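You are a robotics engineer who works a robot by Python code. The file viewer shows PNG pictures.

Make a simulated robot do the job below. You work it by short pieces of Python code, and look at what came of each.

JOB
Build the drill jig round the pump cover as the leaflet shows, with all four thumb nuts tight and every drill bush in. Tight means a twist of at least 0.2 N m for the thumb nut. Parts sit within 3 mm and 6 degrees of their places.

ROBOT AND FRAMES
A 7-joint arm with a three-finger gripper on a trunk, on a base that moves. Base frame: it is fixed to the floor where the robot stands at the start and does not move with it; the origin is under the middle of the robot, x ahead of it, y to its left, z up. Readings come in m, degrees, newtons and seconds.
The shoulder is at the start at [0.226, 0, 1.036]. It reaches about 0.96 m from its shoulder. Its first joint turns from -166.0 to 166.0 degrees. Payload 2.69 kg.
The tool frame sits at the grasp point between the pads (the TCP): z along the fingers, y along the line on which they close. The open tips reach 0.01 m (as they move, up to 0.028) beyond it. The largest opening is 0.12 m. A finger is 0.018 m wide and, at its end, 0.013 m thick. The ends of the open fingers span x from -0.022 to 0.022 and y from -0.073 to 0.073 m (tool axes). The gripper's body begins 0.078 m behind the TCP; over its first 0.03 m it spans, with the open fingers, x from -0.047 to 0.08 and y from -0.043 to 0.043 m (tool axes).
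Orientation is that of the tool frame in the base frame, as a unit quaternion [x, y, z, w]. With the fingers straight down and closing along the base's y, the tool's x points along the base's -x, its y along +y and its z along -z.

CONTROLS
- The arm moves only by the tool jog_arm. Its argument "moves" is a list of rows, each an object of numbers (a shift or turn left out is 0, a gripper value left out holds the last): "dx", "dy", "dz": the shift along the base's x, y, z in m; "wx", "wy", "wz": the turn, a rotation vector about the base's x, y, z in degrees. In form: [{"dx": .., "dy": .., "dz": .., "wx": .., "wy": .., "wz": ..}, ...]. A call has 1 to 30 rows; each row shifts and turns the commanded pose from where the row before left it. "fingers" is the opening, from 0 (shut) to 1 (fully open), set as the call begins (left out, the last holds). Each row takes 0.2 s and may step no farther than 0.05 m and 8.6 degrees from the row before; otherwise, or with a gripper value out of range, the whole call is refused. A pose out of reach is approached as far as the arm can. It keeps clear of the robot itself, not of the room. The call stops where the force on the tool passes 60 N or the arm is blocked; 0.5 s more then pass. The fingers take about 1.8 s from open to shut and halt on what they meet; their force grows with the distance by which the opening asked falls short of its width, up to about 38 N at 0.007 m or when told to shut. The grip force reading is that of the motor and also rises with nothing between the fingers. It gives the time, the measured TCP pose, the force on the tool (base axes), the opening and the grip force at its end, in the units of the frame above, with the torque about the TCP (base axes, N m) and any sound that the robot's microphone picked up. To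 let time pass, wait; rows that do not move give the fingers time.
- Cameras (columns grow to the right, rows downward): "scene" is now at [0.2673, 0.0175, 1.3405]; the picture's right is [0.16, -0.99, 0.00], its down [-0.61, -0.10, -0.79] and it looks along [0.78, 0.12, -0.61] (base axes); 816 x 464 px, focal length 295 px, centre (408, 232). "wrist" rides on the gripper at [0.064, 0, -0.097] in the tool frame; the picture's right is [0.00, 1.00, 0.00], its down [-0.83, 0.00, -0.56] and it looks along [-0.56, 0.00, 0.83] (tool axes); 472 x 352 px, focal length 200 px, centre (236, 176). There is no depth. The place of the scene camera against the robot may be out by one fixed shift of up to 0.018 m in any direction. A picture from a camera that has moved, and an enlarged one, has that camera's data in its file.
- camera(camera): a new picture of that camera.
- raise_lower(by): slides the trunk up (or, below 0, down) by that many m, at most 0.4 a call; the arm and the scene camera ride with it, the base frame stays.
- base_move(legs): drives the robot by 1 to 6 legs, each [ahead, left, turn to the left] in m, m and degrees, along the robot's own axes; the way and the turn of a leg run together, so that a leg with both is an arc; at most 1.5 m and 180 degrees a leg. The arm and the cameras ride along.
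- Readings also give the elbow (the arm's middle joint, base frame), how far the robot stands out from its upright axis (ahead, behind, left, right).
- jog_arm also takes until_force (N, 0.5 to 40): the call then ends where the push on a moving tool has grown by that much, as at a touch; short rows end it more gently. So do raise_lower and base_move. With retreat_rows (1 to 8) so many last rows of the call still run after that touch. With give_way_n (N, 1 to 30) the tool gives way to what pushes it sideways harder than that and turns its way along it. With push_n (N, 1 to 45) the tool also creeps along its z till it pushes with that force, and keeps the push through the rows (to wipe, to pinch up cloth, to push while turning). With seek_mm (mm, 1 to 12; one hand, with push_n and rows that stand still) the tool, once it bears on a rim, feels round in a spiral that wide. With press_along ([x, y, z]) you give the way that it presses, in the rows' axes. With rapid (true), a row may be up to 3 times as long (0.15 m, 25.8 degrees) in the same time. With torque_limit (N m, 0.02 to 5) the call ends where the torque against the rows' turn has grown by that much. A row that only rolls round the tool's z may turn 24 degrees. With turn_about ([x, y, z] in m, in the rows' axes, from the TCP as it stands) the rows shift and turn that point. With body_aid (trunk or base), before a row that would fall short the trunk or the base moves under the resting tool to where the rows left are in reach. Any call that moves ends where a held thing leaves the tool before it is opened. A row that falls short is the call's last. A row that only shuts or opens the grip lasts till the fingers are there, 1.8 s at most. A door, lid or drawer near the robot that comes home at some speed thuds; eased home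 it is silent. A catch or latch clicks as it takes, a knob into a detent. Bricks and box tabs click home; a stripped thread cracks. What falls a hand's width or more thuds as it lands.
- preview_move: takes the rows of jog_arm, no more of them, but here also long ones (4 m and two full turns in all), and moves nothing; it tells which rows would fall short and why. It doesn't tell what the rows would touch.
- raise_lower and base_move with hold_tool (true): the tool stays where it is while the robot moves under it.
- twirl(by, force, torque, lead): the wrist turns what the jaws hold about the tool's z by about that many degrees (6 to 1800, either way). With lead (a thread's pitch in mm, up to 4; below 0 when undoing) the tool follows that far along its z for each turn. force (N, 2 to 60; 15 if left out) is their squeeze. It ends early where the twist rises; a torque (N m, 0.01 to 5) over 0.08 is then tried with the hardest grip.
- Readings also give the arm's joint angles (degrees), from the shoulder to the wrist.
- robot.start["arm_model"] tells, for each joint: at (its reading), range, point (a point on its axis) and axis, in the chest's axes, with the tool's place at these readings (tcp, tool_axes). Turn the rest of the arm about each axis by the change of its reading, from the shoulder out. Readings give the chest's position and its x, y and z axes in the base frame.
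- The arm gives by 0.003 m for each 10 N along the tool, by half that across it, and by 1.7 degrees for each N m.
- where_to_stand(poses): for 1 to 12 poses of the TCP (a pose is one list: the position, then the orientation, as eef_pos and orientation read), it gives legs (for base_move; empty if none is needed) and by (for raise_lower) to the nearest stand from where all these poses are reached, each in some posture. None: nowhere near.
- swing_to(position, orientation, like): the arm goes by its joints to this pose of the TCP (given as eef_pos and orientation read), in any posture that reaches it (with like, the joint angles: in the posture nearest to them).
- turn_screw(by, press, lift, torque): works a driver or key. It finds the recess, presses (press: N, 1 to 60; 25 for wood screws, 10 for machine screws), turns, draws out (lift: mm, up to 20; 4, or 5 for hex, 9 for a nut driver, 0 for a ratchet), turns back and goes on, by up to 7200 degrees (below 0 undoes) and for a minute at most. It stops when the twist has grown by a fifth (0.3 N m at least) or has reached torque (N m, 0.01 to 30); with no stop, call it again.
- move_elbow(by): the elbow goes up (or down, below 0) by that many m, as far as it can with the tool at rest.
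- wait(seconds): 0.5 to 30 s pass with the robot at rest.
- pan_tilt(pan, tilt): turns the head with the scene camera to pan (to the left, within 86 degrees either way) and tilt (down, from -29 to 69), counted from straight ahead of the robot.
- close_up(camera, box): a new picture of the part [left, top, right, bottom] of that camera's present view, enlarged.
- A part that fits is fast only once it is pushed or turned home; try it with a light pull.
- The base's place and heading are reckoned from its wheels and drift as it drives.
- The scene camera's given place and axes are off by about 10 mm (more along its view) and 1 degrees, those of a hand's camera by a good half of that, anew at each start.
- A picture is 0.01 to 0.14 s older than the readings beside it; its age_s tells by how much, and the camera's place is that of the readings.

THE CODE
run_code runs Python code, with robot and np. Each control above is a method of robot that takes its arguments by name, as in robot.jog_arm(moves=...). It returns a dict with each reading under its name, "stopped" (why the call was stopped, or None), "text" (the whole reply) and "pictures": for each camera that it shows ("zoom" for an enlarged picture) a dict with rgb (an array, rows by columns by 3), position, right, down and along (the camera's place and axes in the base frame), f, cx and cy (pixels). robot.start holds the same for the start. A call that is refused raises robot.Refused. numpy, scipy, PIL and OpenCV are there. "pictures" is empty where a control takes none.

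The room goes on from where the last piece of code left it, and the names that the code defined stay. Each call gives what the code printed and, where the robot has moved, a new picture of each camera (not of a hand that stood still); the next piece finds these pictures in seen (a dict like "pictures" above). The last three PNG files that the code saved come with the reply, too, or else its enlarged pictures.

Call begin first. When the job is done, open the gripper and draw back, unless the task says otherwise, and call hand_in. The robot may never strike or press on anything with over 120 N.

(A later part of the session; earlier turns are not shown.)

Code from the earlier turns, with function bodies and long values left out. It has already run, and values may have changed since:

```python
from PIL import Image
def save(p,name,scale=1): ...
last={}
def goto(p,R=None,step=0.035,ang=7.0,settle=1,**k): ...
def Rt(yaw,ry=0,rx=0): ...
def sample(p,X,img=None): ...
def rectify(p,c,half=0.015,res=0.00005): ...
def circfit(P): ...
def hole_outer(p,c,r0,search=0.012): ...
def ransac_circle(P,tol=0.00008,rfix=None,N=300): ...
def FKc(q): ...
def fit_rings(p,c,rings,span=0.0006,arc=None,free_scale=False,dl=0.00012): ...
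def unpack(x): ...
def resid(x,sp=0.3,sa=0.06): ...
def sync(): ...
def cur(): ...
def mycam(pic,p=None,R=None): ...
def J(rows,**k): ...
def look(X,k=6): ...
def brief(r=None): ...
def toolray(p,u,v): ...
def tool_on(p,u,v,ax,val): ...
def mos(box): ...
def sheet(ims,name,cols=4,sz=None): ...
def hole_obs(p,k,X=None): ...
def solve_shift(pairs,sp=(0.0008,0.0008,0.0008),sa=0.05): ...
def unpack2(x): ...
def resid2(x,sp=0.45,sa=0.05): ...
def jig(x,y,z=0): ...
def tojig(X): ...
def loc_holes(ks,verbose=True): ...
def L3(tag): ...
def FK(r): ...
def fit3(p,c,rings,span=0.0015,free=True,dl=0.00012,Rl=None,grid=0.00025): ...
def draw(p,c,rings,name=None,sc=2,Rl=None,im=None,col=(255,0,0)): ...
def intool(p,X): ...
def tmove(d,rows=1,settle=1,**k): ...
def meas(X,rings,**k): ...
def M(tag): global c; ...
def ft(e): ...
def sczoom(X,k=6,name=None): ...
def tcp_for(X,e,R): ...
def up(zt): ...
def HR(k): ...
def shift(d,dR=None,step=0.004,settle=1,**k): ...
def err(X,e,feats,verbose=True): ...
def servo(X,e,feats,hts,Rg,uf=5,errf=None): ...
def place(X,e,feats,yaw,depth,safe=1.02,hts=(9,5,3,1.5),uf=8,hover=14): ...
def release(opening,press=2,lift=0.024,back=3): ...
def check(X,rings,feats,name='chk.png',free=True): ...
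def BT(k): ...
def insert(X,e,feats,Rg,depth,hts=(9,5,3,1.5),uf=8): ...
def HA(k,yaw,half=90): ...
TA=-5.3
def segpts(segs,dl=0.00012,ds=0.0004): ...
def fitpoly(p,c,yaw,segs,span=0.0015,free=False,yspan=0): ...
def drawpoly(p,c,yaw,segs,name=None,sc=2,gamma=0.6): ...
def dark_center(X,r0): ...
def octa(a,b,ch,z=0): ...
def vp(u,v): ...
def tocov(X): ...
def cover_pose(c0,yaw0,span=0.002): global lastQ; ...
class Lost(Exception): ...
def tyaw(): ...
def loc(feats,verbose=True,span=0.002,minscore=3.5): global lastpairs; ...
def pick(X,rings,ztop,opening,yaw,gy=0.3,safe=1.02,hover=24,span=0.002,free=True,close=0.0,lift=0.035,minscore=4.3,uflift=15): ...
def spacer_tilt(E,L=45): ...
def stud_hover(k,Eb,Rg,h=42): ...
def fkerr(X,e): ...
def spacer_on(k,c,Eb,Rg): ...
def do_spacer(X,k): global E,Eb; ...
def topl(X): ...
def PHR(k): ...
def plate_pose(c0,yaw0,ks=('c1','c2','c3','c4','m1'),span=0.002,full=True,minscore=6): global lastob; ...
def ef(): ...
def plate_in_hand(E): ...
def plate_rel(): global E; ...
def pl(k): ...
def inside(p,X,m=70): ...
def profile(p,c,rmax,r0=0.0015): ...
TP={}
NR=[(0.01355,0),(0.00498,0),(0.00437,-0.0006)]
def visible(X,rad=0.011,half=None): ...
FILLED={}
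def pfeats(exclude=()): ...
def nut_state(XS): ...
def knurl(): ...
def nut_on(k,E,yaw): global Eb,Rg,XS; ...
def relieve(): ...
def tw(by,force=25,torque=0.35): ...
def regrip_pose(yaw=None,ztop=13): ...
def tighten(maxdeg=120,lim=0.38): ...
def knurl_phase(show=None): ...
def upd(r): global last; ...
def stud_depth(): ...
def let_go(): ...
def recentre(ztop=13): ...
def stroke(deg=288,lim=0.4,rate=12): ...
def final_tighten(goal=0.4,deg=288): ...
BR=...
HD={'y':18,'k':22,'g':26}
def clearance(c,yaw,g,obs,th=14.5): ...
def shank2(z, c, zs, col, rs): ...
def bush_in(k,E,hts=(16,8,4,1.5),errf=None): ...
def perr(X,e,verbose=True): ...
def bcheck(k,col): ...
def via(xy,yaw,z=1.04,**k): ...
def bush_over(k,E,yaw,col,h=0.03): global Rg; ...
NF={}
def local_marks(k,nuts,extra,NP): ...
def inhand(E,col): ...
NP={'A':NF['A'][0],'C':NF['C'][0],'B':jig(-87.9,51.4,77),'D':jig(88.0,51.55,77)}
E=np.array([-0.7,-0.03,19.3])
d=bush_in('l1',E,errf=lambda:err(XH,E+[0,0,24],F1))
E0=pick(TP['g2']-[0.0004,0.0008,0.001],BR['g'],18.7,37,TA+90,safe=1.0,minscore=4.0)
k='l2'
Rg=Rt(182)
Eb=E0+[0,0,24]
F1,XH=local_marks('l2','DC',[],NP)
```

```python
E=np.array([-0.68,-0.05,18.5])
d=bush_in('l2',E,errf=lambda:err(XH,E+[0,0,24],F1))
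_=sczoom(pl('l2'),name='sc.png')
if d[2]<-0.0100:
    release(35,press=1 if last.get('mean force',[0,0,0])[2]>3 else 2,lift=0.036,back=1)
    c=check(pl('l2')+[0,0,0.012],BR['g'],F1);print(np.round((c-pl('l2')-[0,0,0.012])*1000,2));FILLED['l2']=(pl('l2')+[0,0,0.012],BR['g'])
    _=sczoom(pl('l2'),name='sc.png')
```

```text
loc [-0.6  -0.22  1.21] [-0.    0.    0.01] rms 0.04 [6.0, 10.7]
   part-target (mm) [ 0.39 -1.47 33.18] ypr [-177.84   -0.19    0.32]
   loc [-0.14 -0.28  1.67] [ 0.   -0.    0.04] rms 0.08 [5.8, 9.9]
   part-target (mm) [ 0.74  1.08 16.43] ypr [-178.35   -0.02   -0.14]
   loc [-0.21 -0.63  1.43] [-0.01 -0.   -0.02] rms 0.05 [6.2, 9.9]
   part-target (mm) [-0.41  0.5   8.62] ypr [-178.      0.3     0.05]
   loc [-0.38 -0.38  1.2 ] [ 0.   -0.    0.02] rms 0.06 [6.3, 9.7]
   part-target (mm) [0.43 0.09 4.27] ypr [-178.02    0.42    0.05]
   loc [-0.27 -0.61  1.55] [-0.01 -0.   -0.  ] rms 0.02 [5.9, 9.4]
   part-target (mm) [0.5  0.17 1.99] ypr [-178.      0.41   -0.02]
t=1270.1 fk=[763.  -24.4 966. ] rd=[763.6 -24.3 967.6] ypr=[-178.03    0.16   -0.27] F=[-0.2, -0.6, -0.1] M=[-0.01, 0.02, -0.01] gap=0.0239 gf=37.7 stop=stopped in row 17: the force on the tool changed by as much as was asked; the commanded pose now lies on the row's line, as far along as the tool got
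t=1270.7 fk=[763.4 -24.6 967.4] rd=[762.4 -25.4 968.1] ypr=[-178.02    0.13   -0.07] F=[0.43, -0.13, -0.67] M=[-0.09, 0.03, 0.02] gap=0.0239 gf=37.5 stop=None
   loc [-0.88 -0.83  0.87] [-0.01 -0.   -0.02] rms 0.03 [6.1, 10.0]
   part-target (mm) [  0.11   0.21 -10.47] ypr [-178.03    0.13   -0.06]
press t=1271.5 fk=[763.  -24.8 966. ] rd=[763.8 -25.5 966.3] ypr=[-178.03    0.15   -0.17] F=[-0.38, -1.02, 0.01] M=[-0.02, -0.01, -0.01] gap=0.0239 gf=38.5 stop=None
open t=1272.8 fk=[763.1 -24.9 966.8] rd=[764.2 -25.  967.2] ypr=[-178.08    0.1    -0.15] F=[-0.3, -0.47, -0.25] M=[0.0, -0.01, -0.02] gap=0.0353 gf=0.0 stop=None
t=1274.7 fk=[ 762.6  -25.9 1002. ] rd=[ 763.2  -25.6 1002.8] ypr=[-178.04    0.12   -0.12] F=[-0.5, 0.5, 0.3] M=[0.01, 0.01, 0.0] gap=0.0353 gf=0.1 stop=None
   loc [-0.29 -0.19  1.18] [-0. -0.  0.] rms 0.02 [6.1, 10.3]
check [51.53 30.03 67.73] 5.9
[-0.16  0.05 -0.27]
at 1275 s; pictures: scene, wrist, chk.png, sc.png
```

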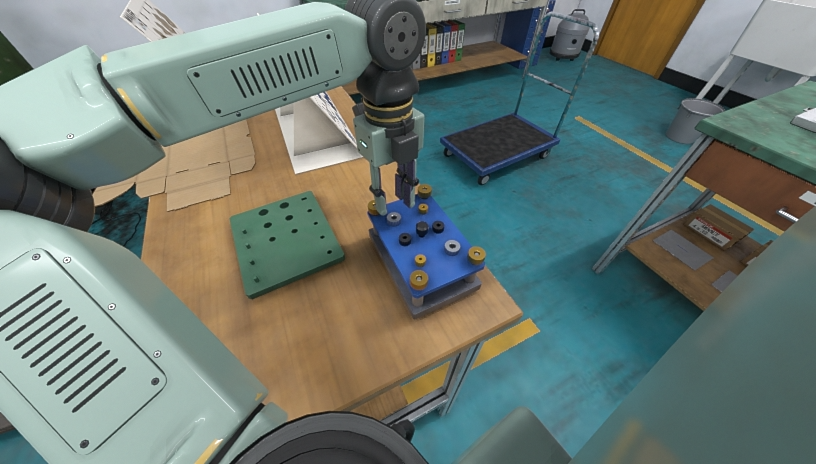

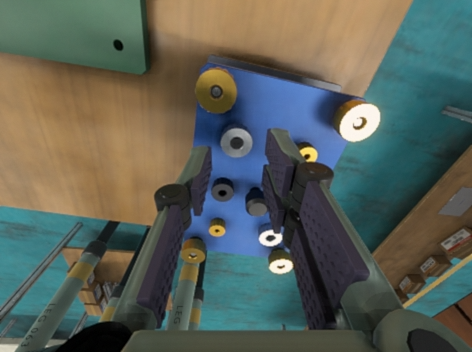

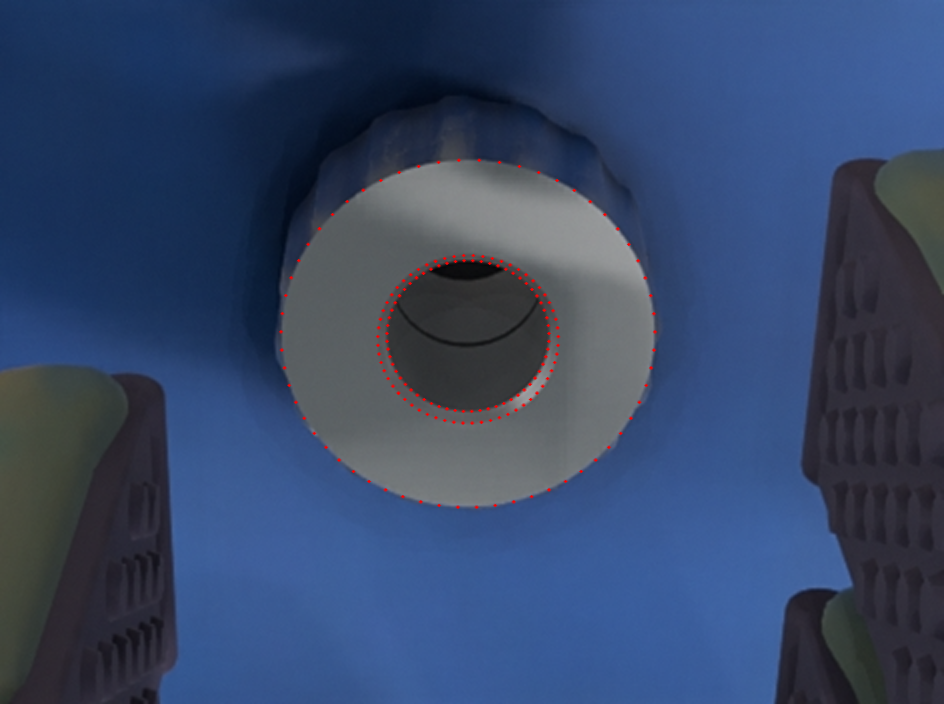

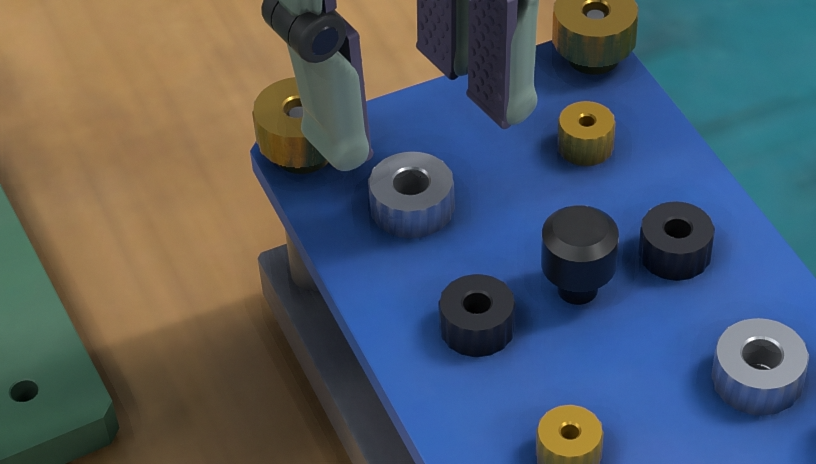

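```python
up(1.06)
via([0.70,-0.10],-8.4,z=1.06,fingers=1.0)
J([{}]*2);print(brief())
F=[FILLED[k] for k in FILLED]
save(robot.camera(camera='wrist')['pictures']['wrist'],'w.png')
via([0.66,0.30],0,z=1.10)
J([{}]*2);print(brief(),last['joint angles'],last['elbow'])
_=sczoom(jig(0,0,40),k=4,name='sc.png')
```

```text
t=1282.3 fk=[ 698.9 -100.7 1058.7] rd=[ 698.4 -100.4 1059.7] ypr=[-8.47  0.02  0.32] F=[0.03, 0.03, 0.35] M=[0.01, 0.01, 0.0] gap=0.1197 gf=0.1 stop=None
t=1286.6 fk=[ 662.1  299.8 1099.4] rd=[ 662.2  299.4 1100.8] ypr=[-0.01  0.12  0.01] F=[-0.17, 0.23, 0.03] M=[-0.04, 0.04, -0.01] gap=0.1197 gf=0.0 stop=None [-91.9, 110.0, 42.4, 127.1, 42.4, 110.4, 127.4] [0.4464, 0.5455, 1.1861]
at 1287 s; pictures: scene, wrist, w.png, sc.png
```

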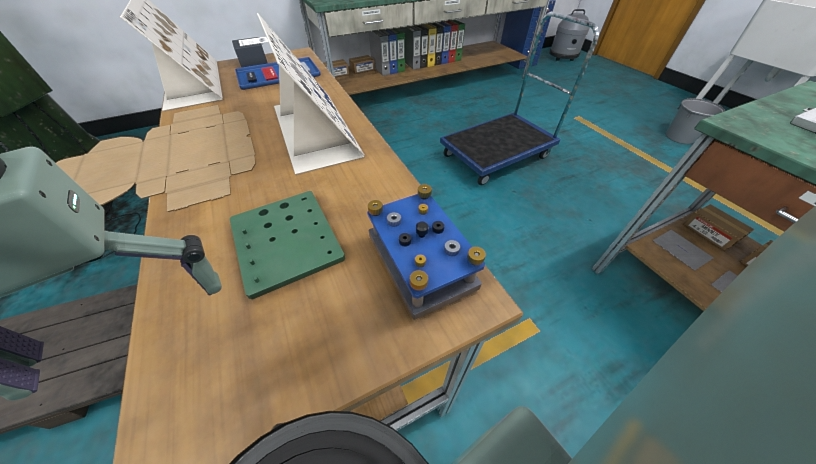

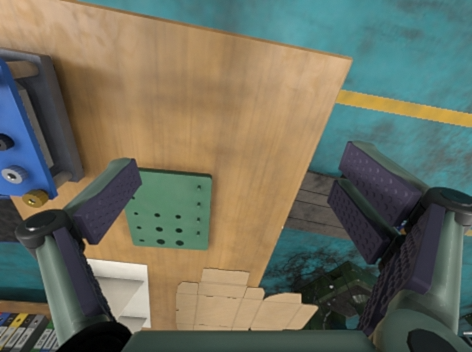

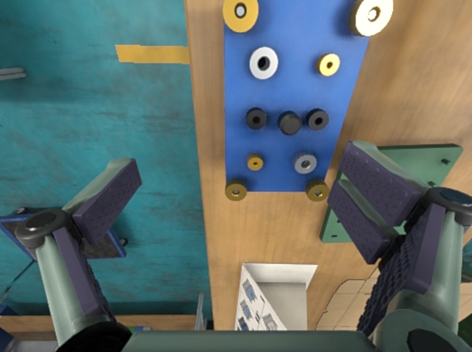

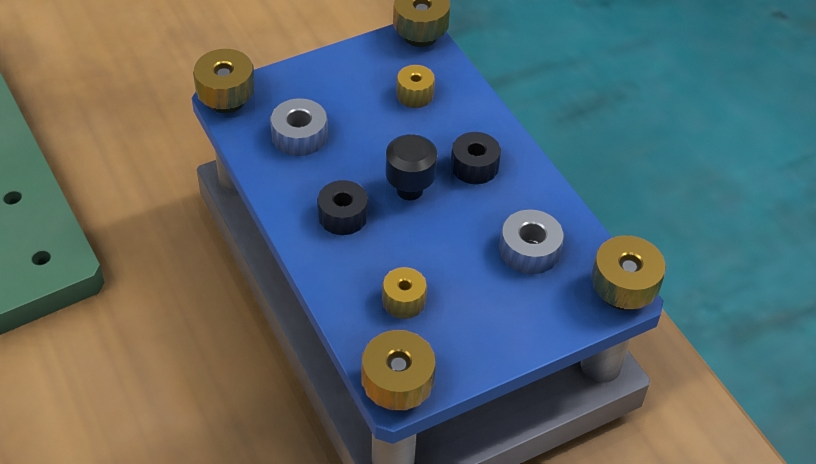

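```python
import os,glob,time
print(os.getcwd(),sorted((os.path.basename(f),round(time.time()-os.path.getmtime(f))) for f in glob.glob('*.png')))
_=sczoom(np.array([1.25,-0.06,0.95]),k=3,name='lf.png')
```

```text
/workdir/runs/start0 [('a.png', 618), ('a1.png', 3925), ('a2.png', 3922), ('b.png', 619), ('c.png', 1728), ('chk.png', 46), ('chk2.png', 2892), ('g1.png', 3521), ('g2.png', 3520), ('g3.png', 3519), ('hole.png', 88), ('inhand.png', 86), ('l1.png', 3801), ('l2.png', 3801), ('l3.png', 3800), ('leaf.png', 3809), ('nut.png', 732), ('sc.png', 16), ('slot.png', 3430), ('stud.png', 1014), ('studs.png', 3444), ('t.png', 3720), ('tray.png', 3502), ('tray2.png', 3487), ('tray3.png', 3480), ('w.png', 20), ('z1.png', 3890), ('z2.png', 3889), ('z3.png', 3888)]
at 1287 s; pictures: lf.png
```

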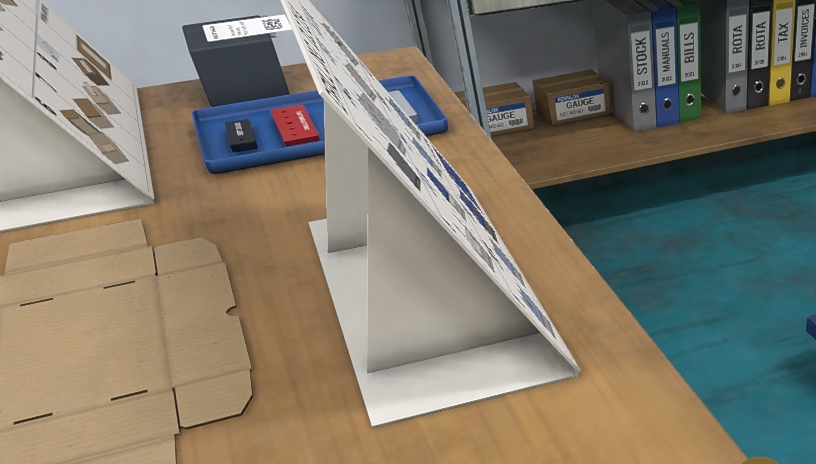

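```python
for a,b in(('leaf.png','v1.png'),('l2.png','v2.png'),('l3.png','v3.png')):
    im=Image.open(a);print(im.size);im.save(b)
```

```text
(1140, 990)
(1290, 870)
(1320, 1056)
at 1287 s; pictures: v1.png, v2.png, v3.png
```

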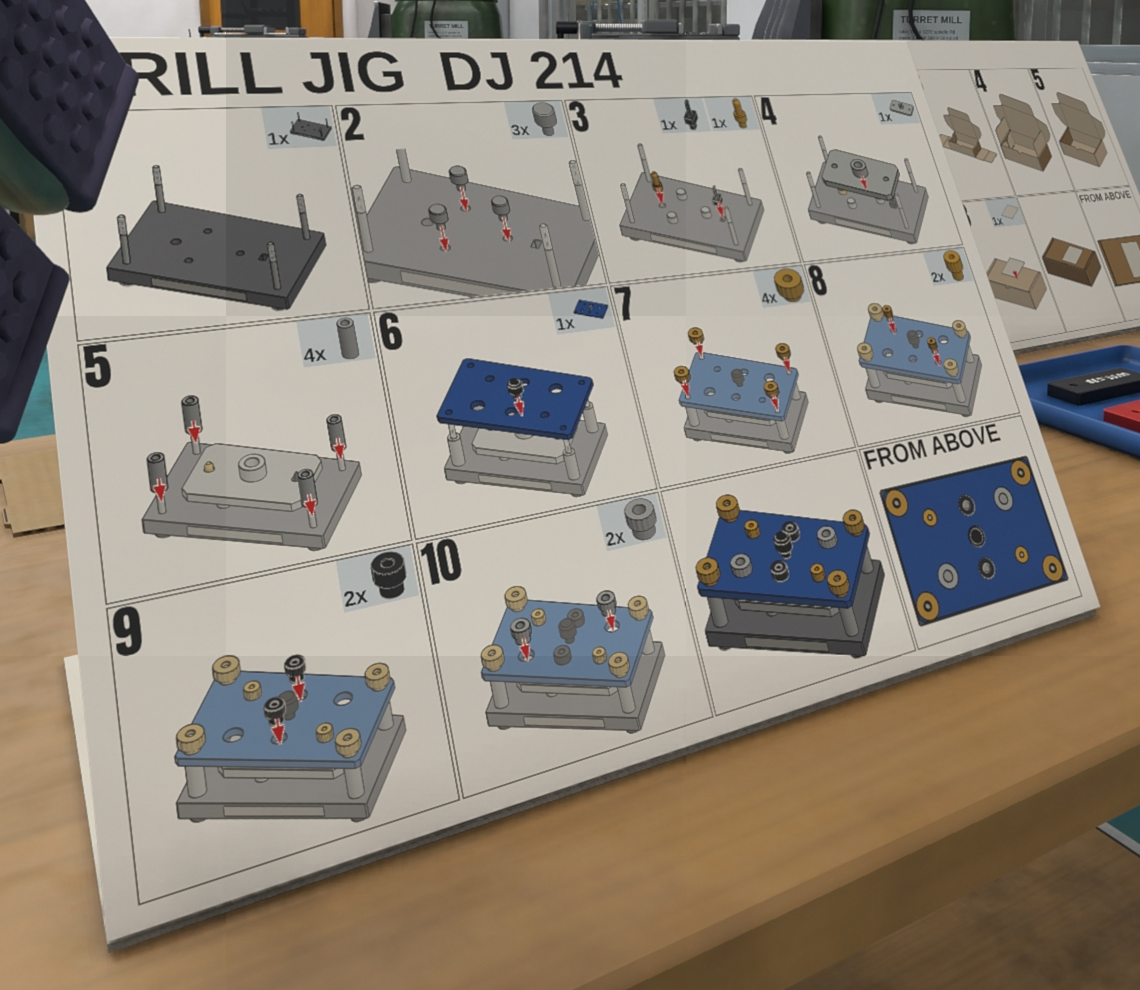

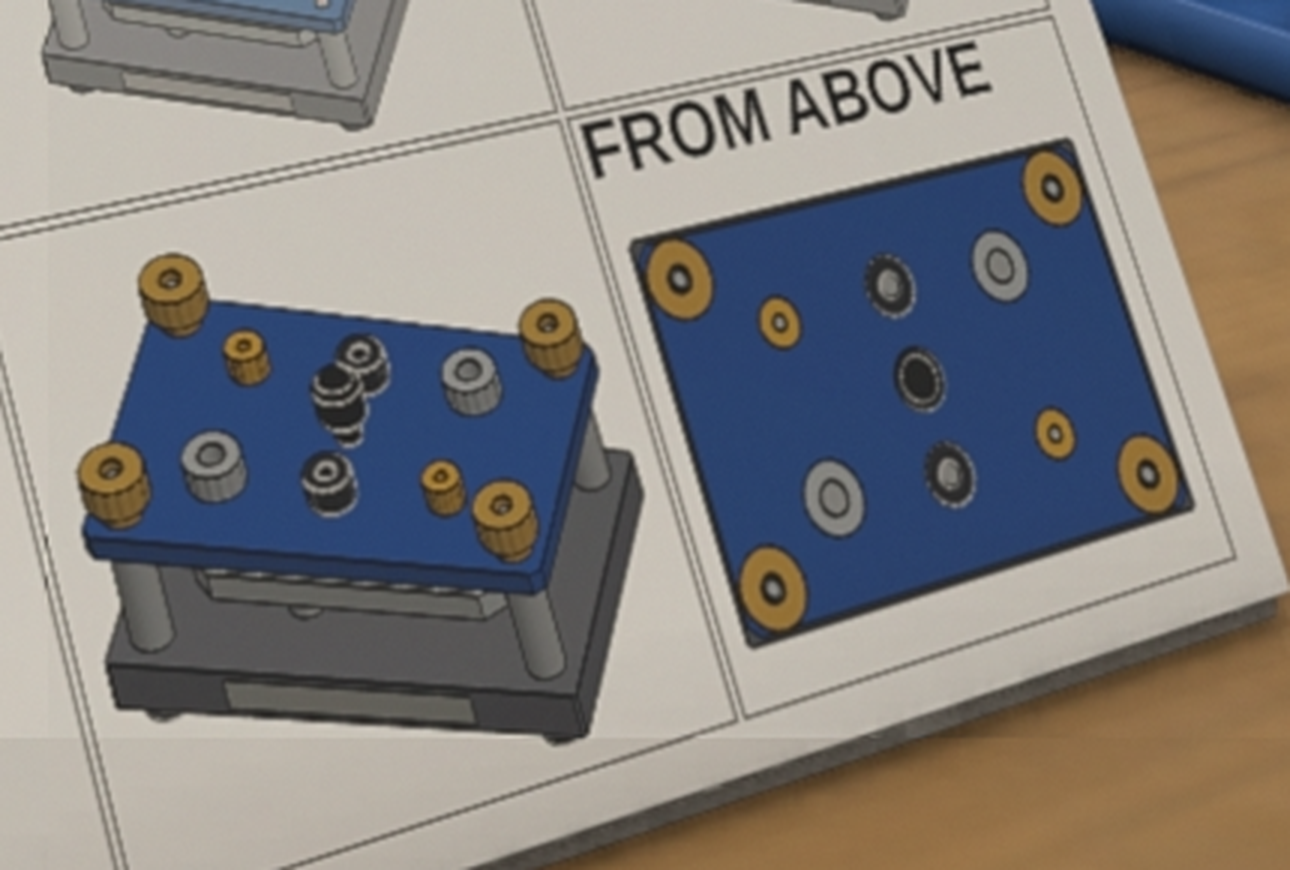

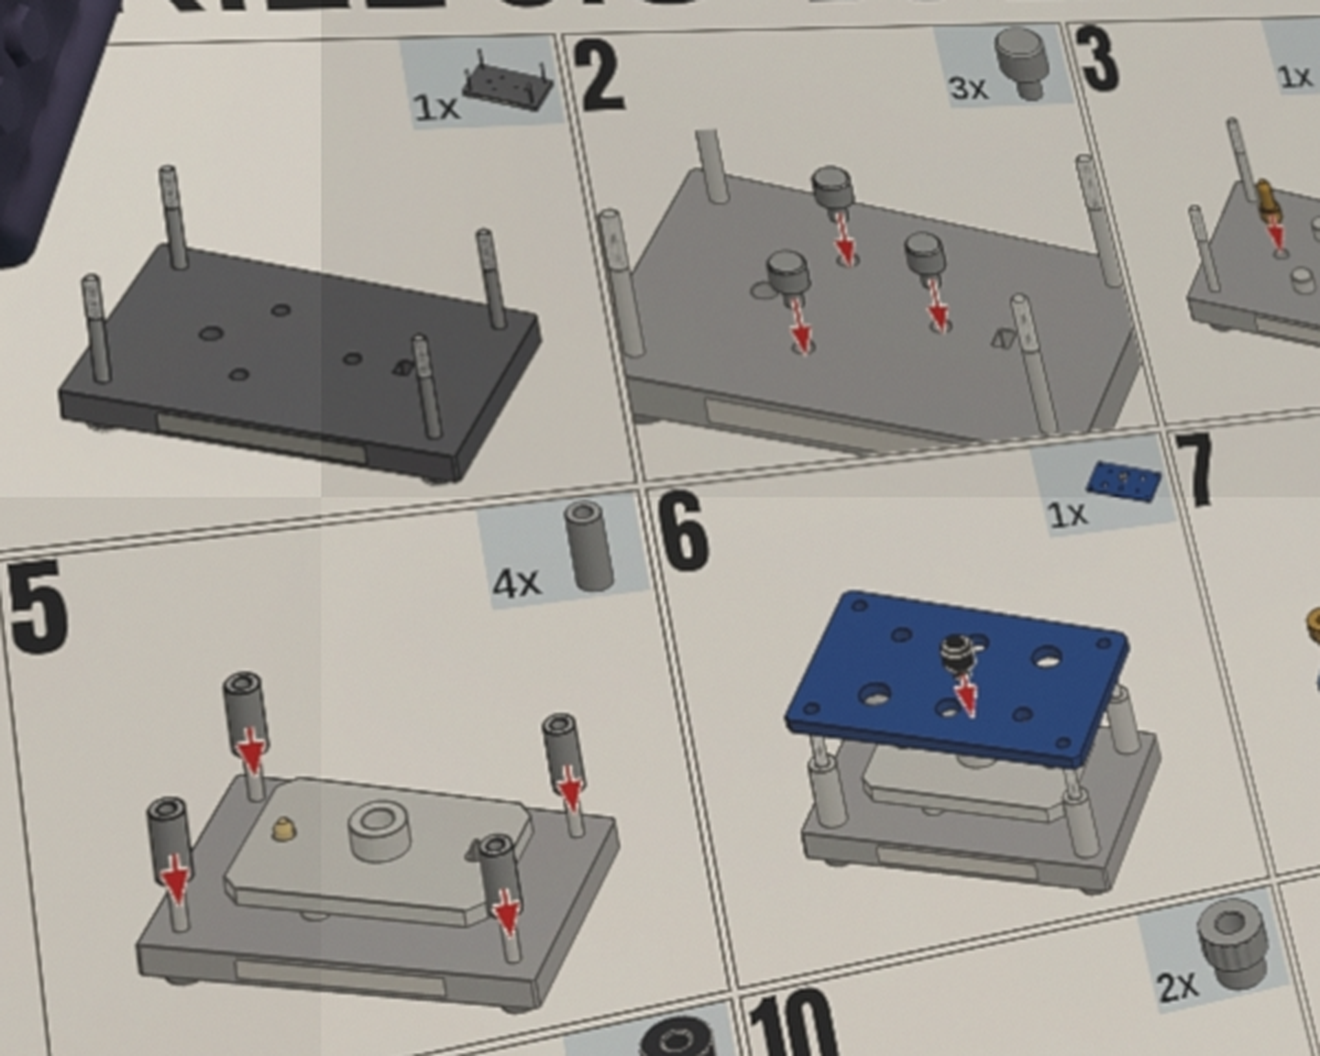

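Request:
hand_in()

```text
Handed in.
```

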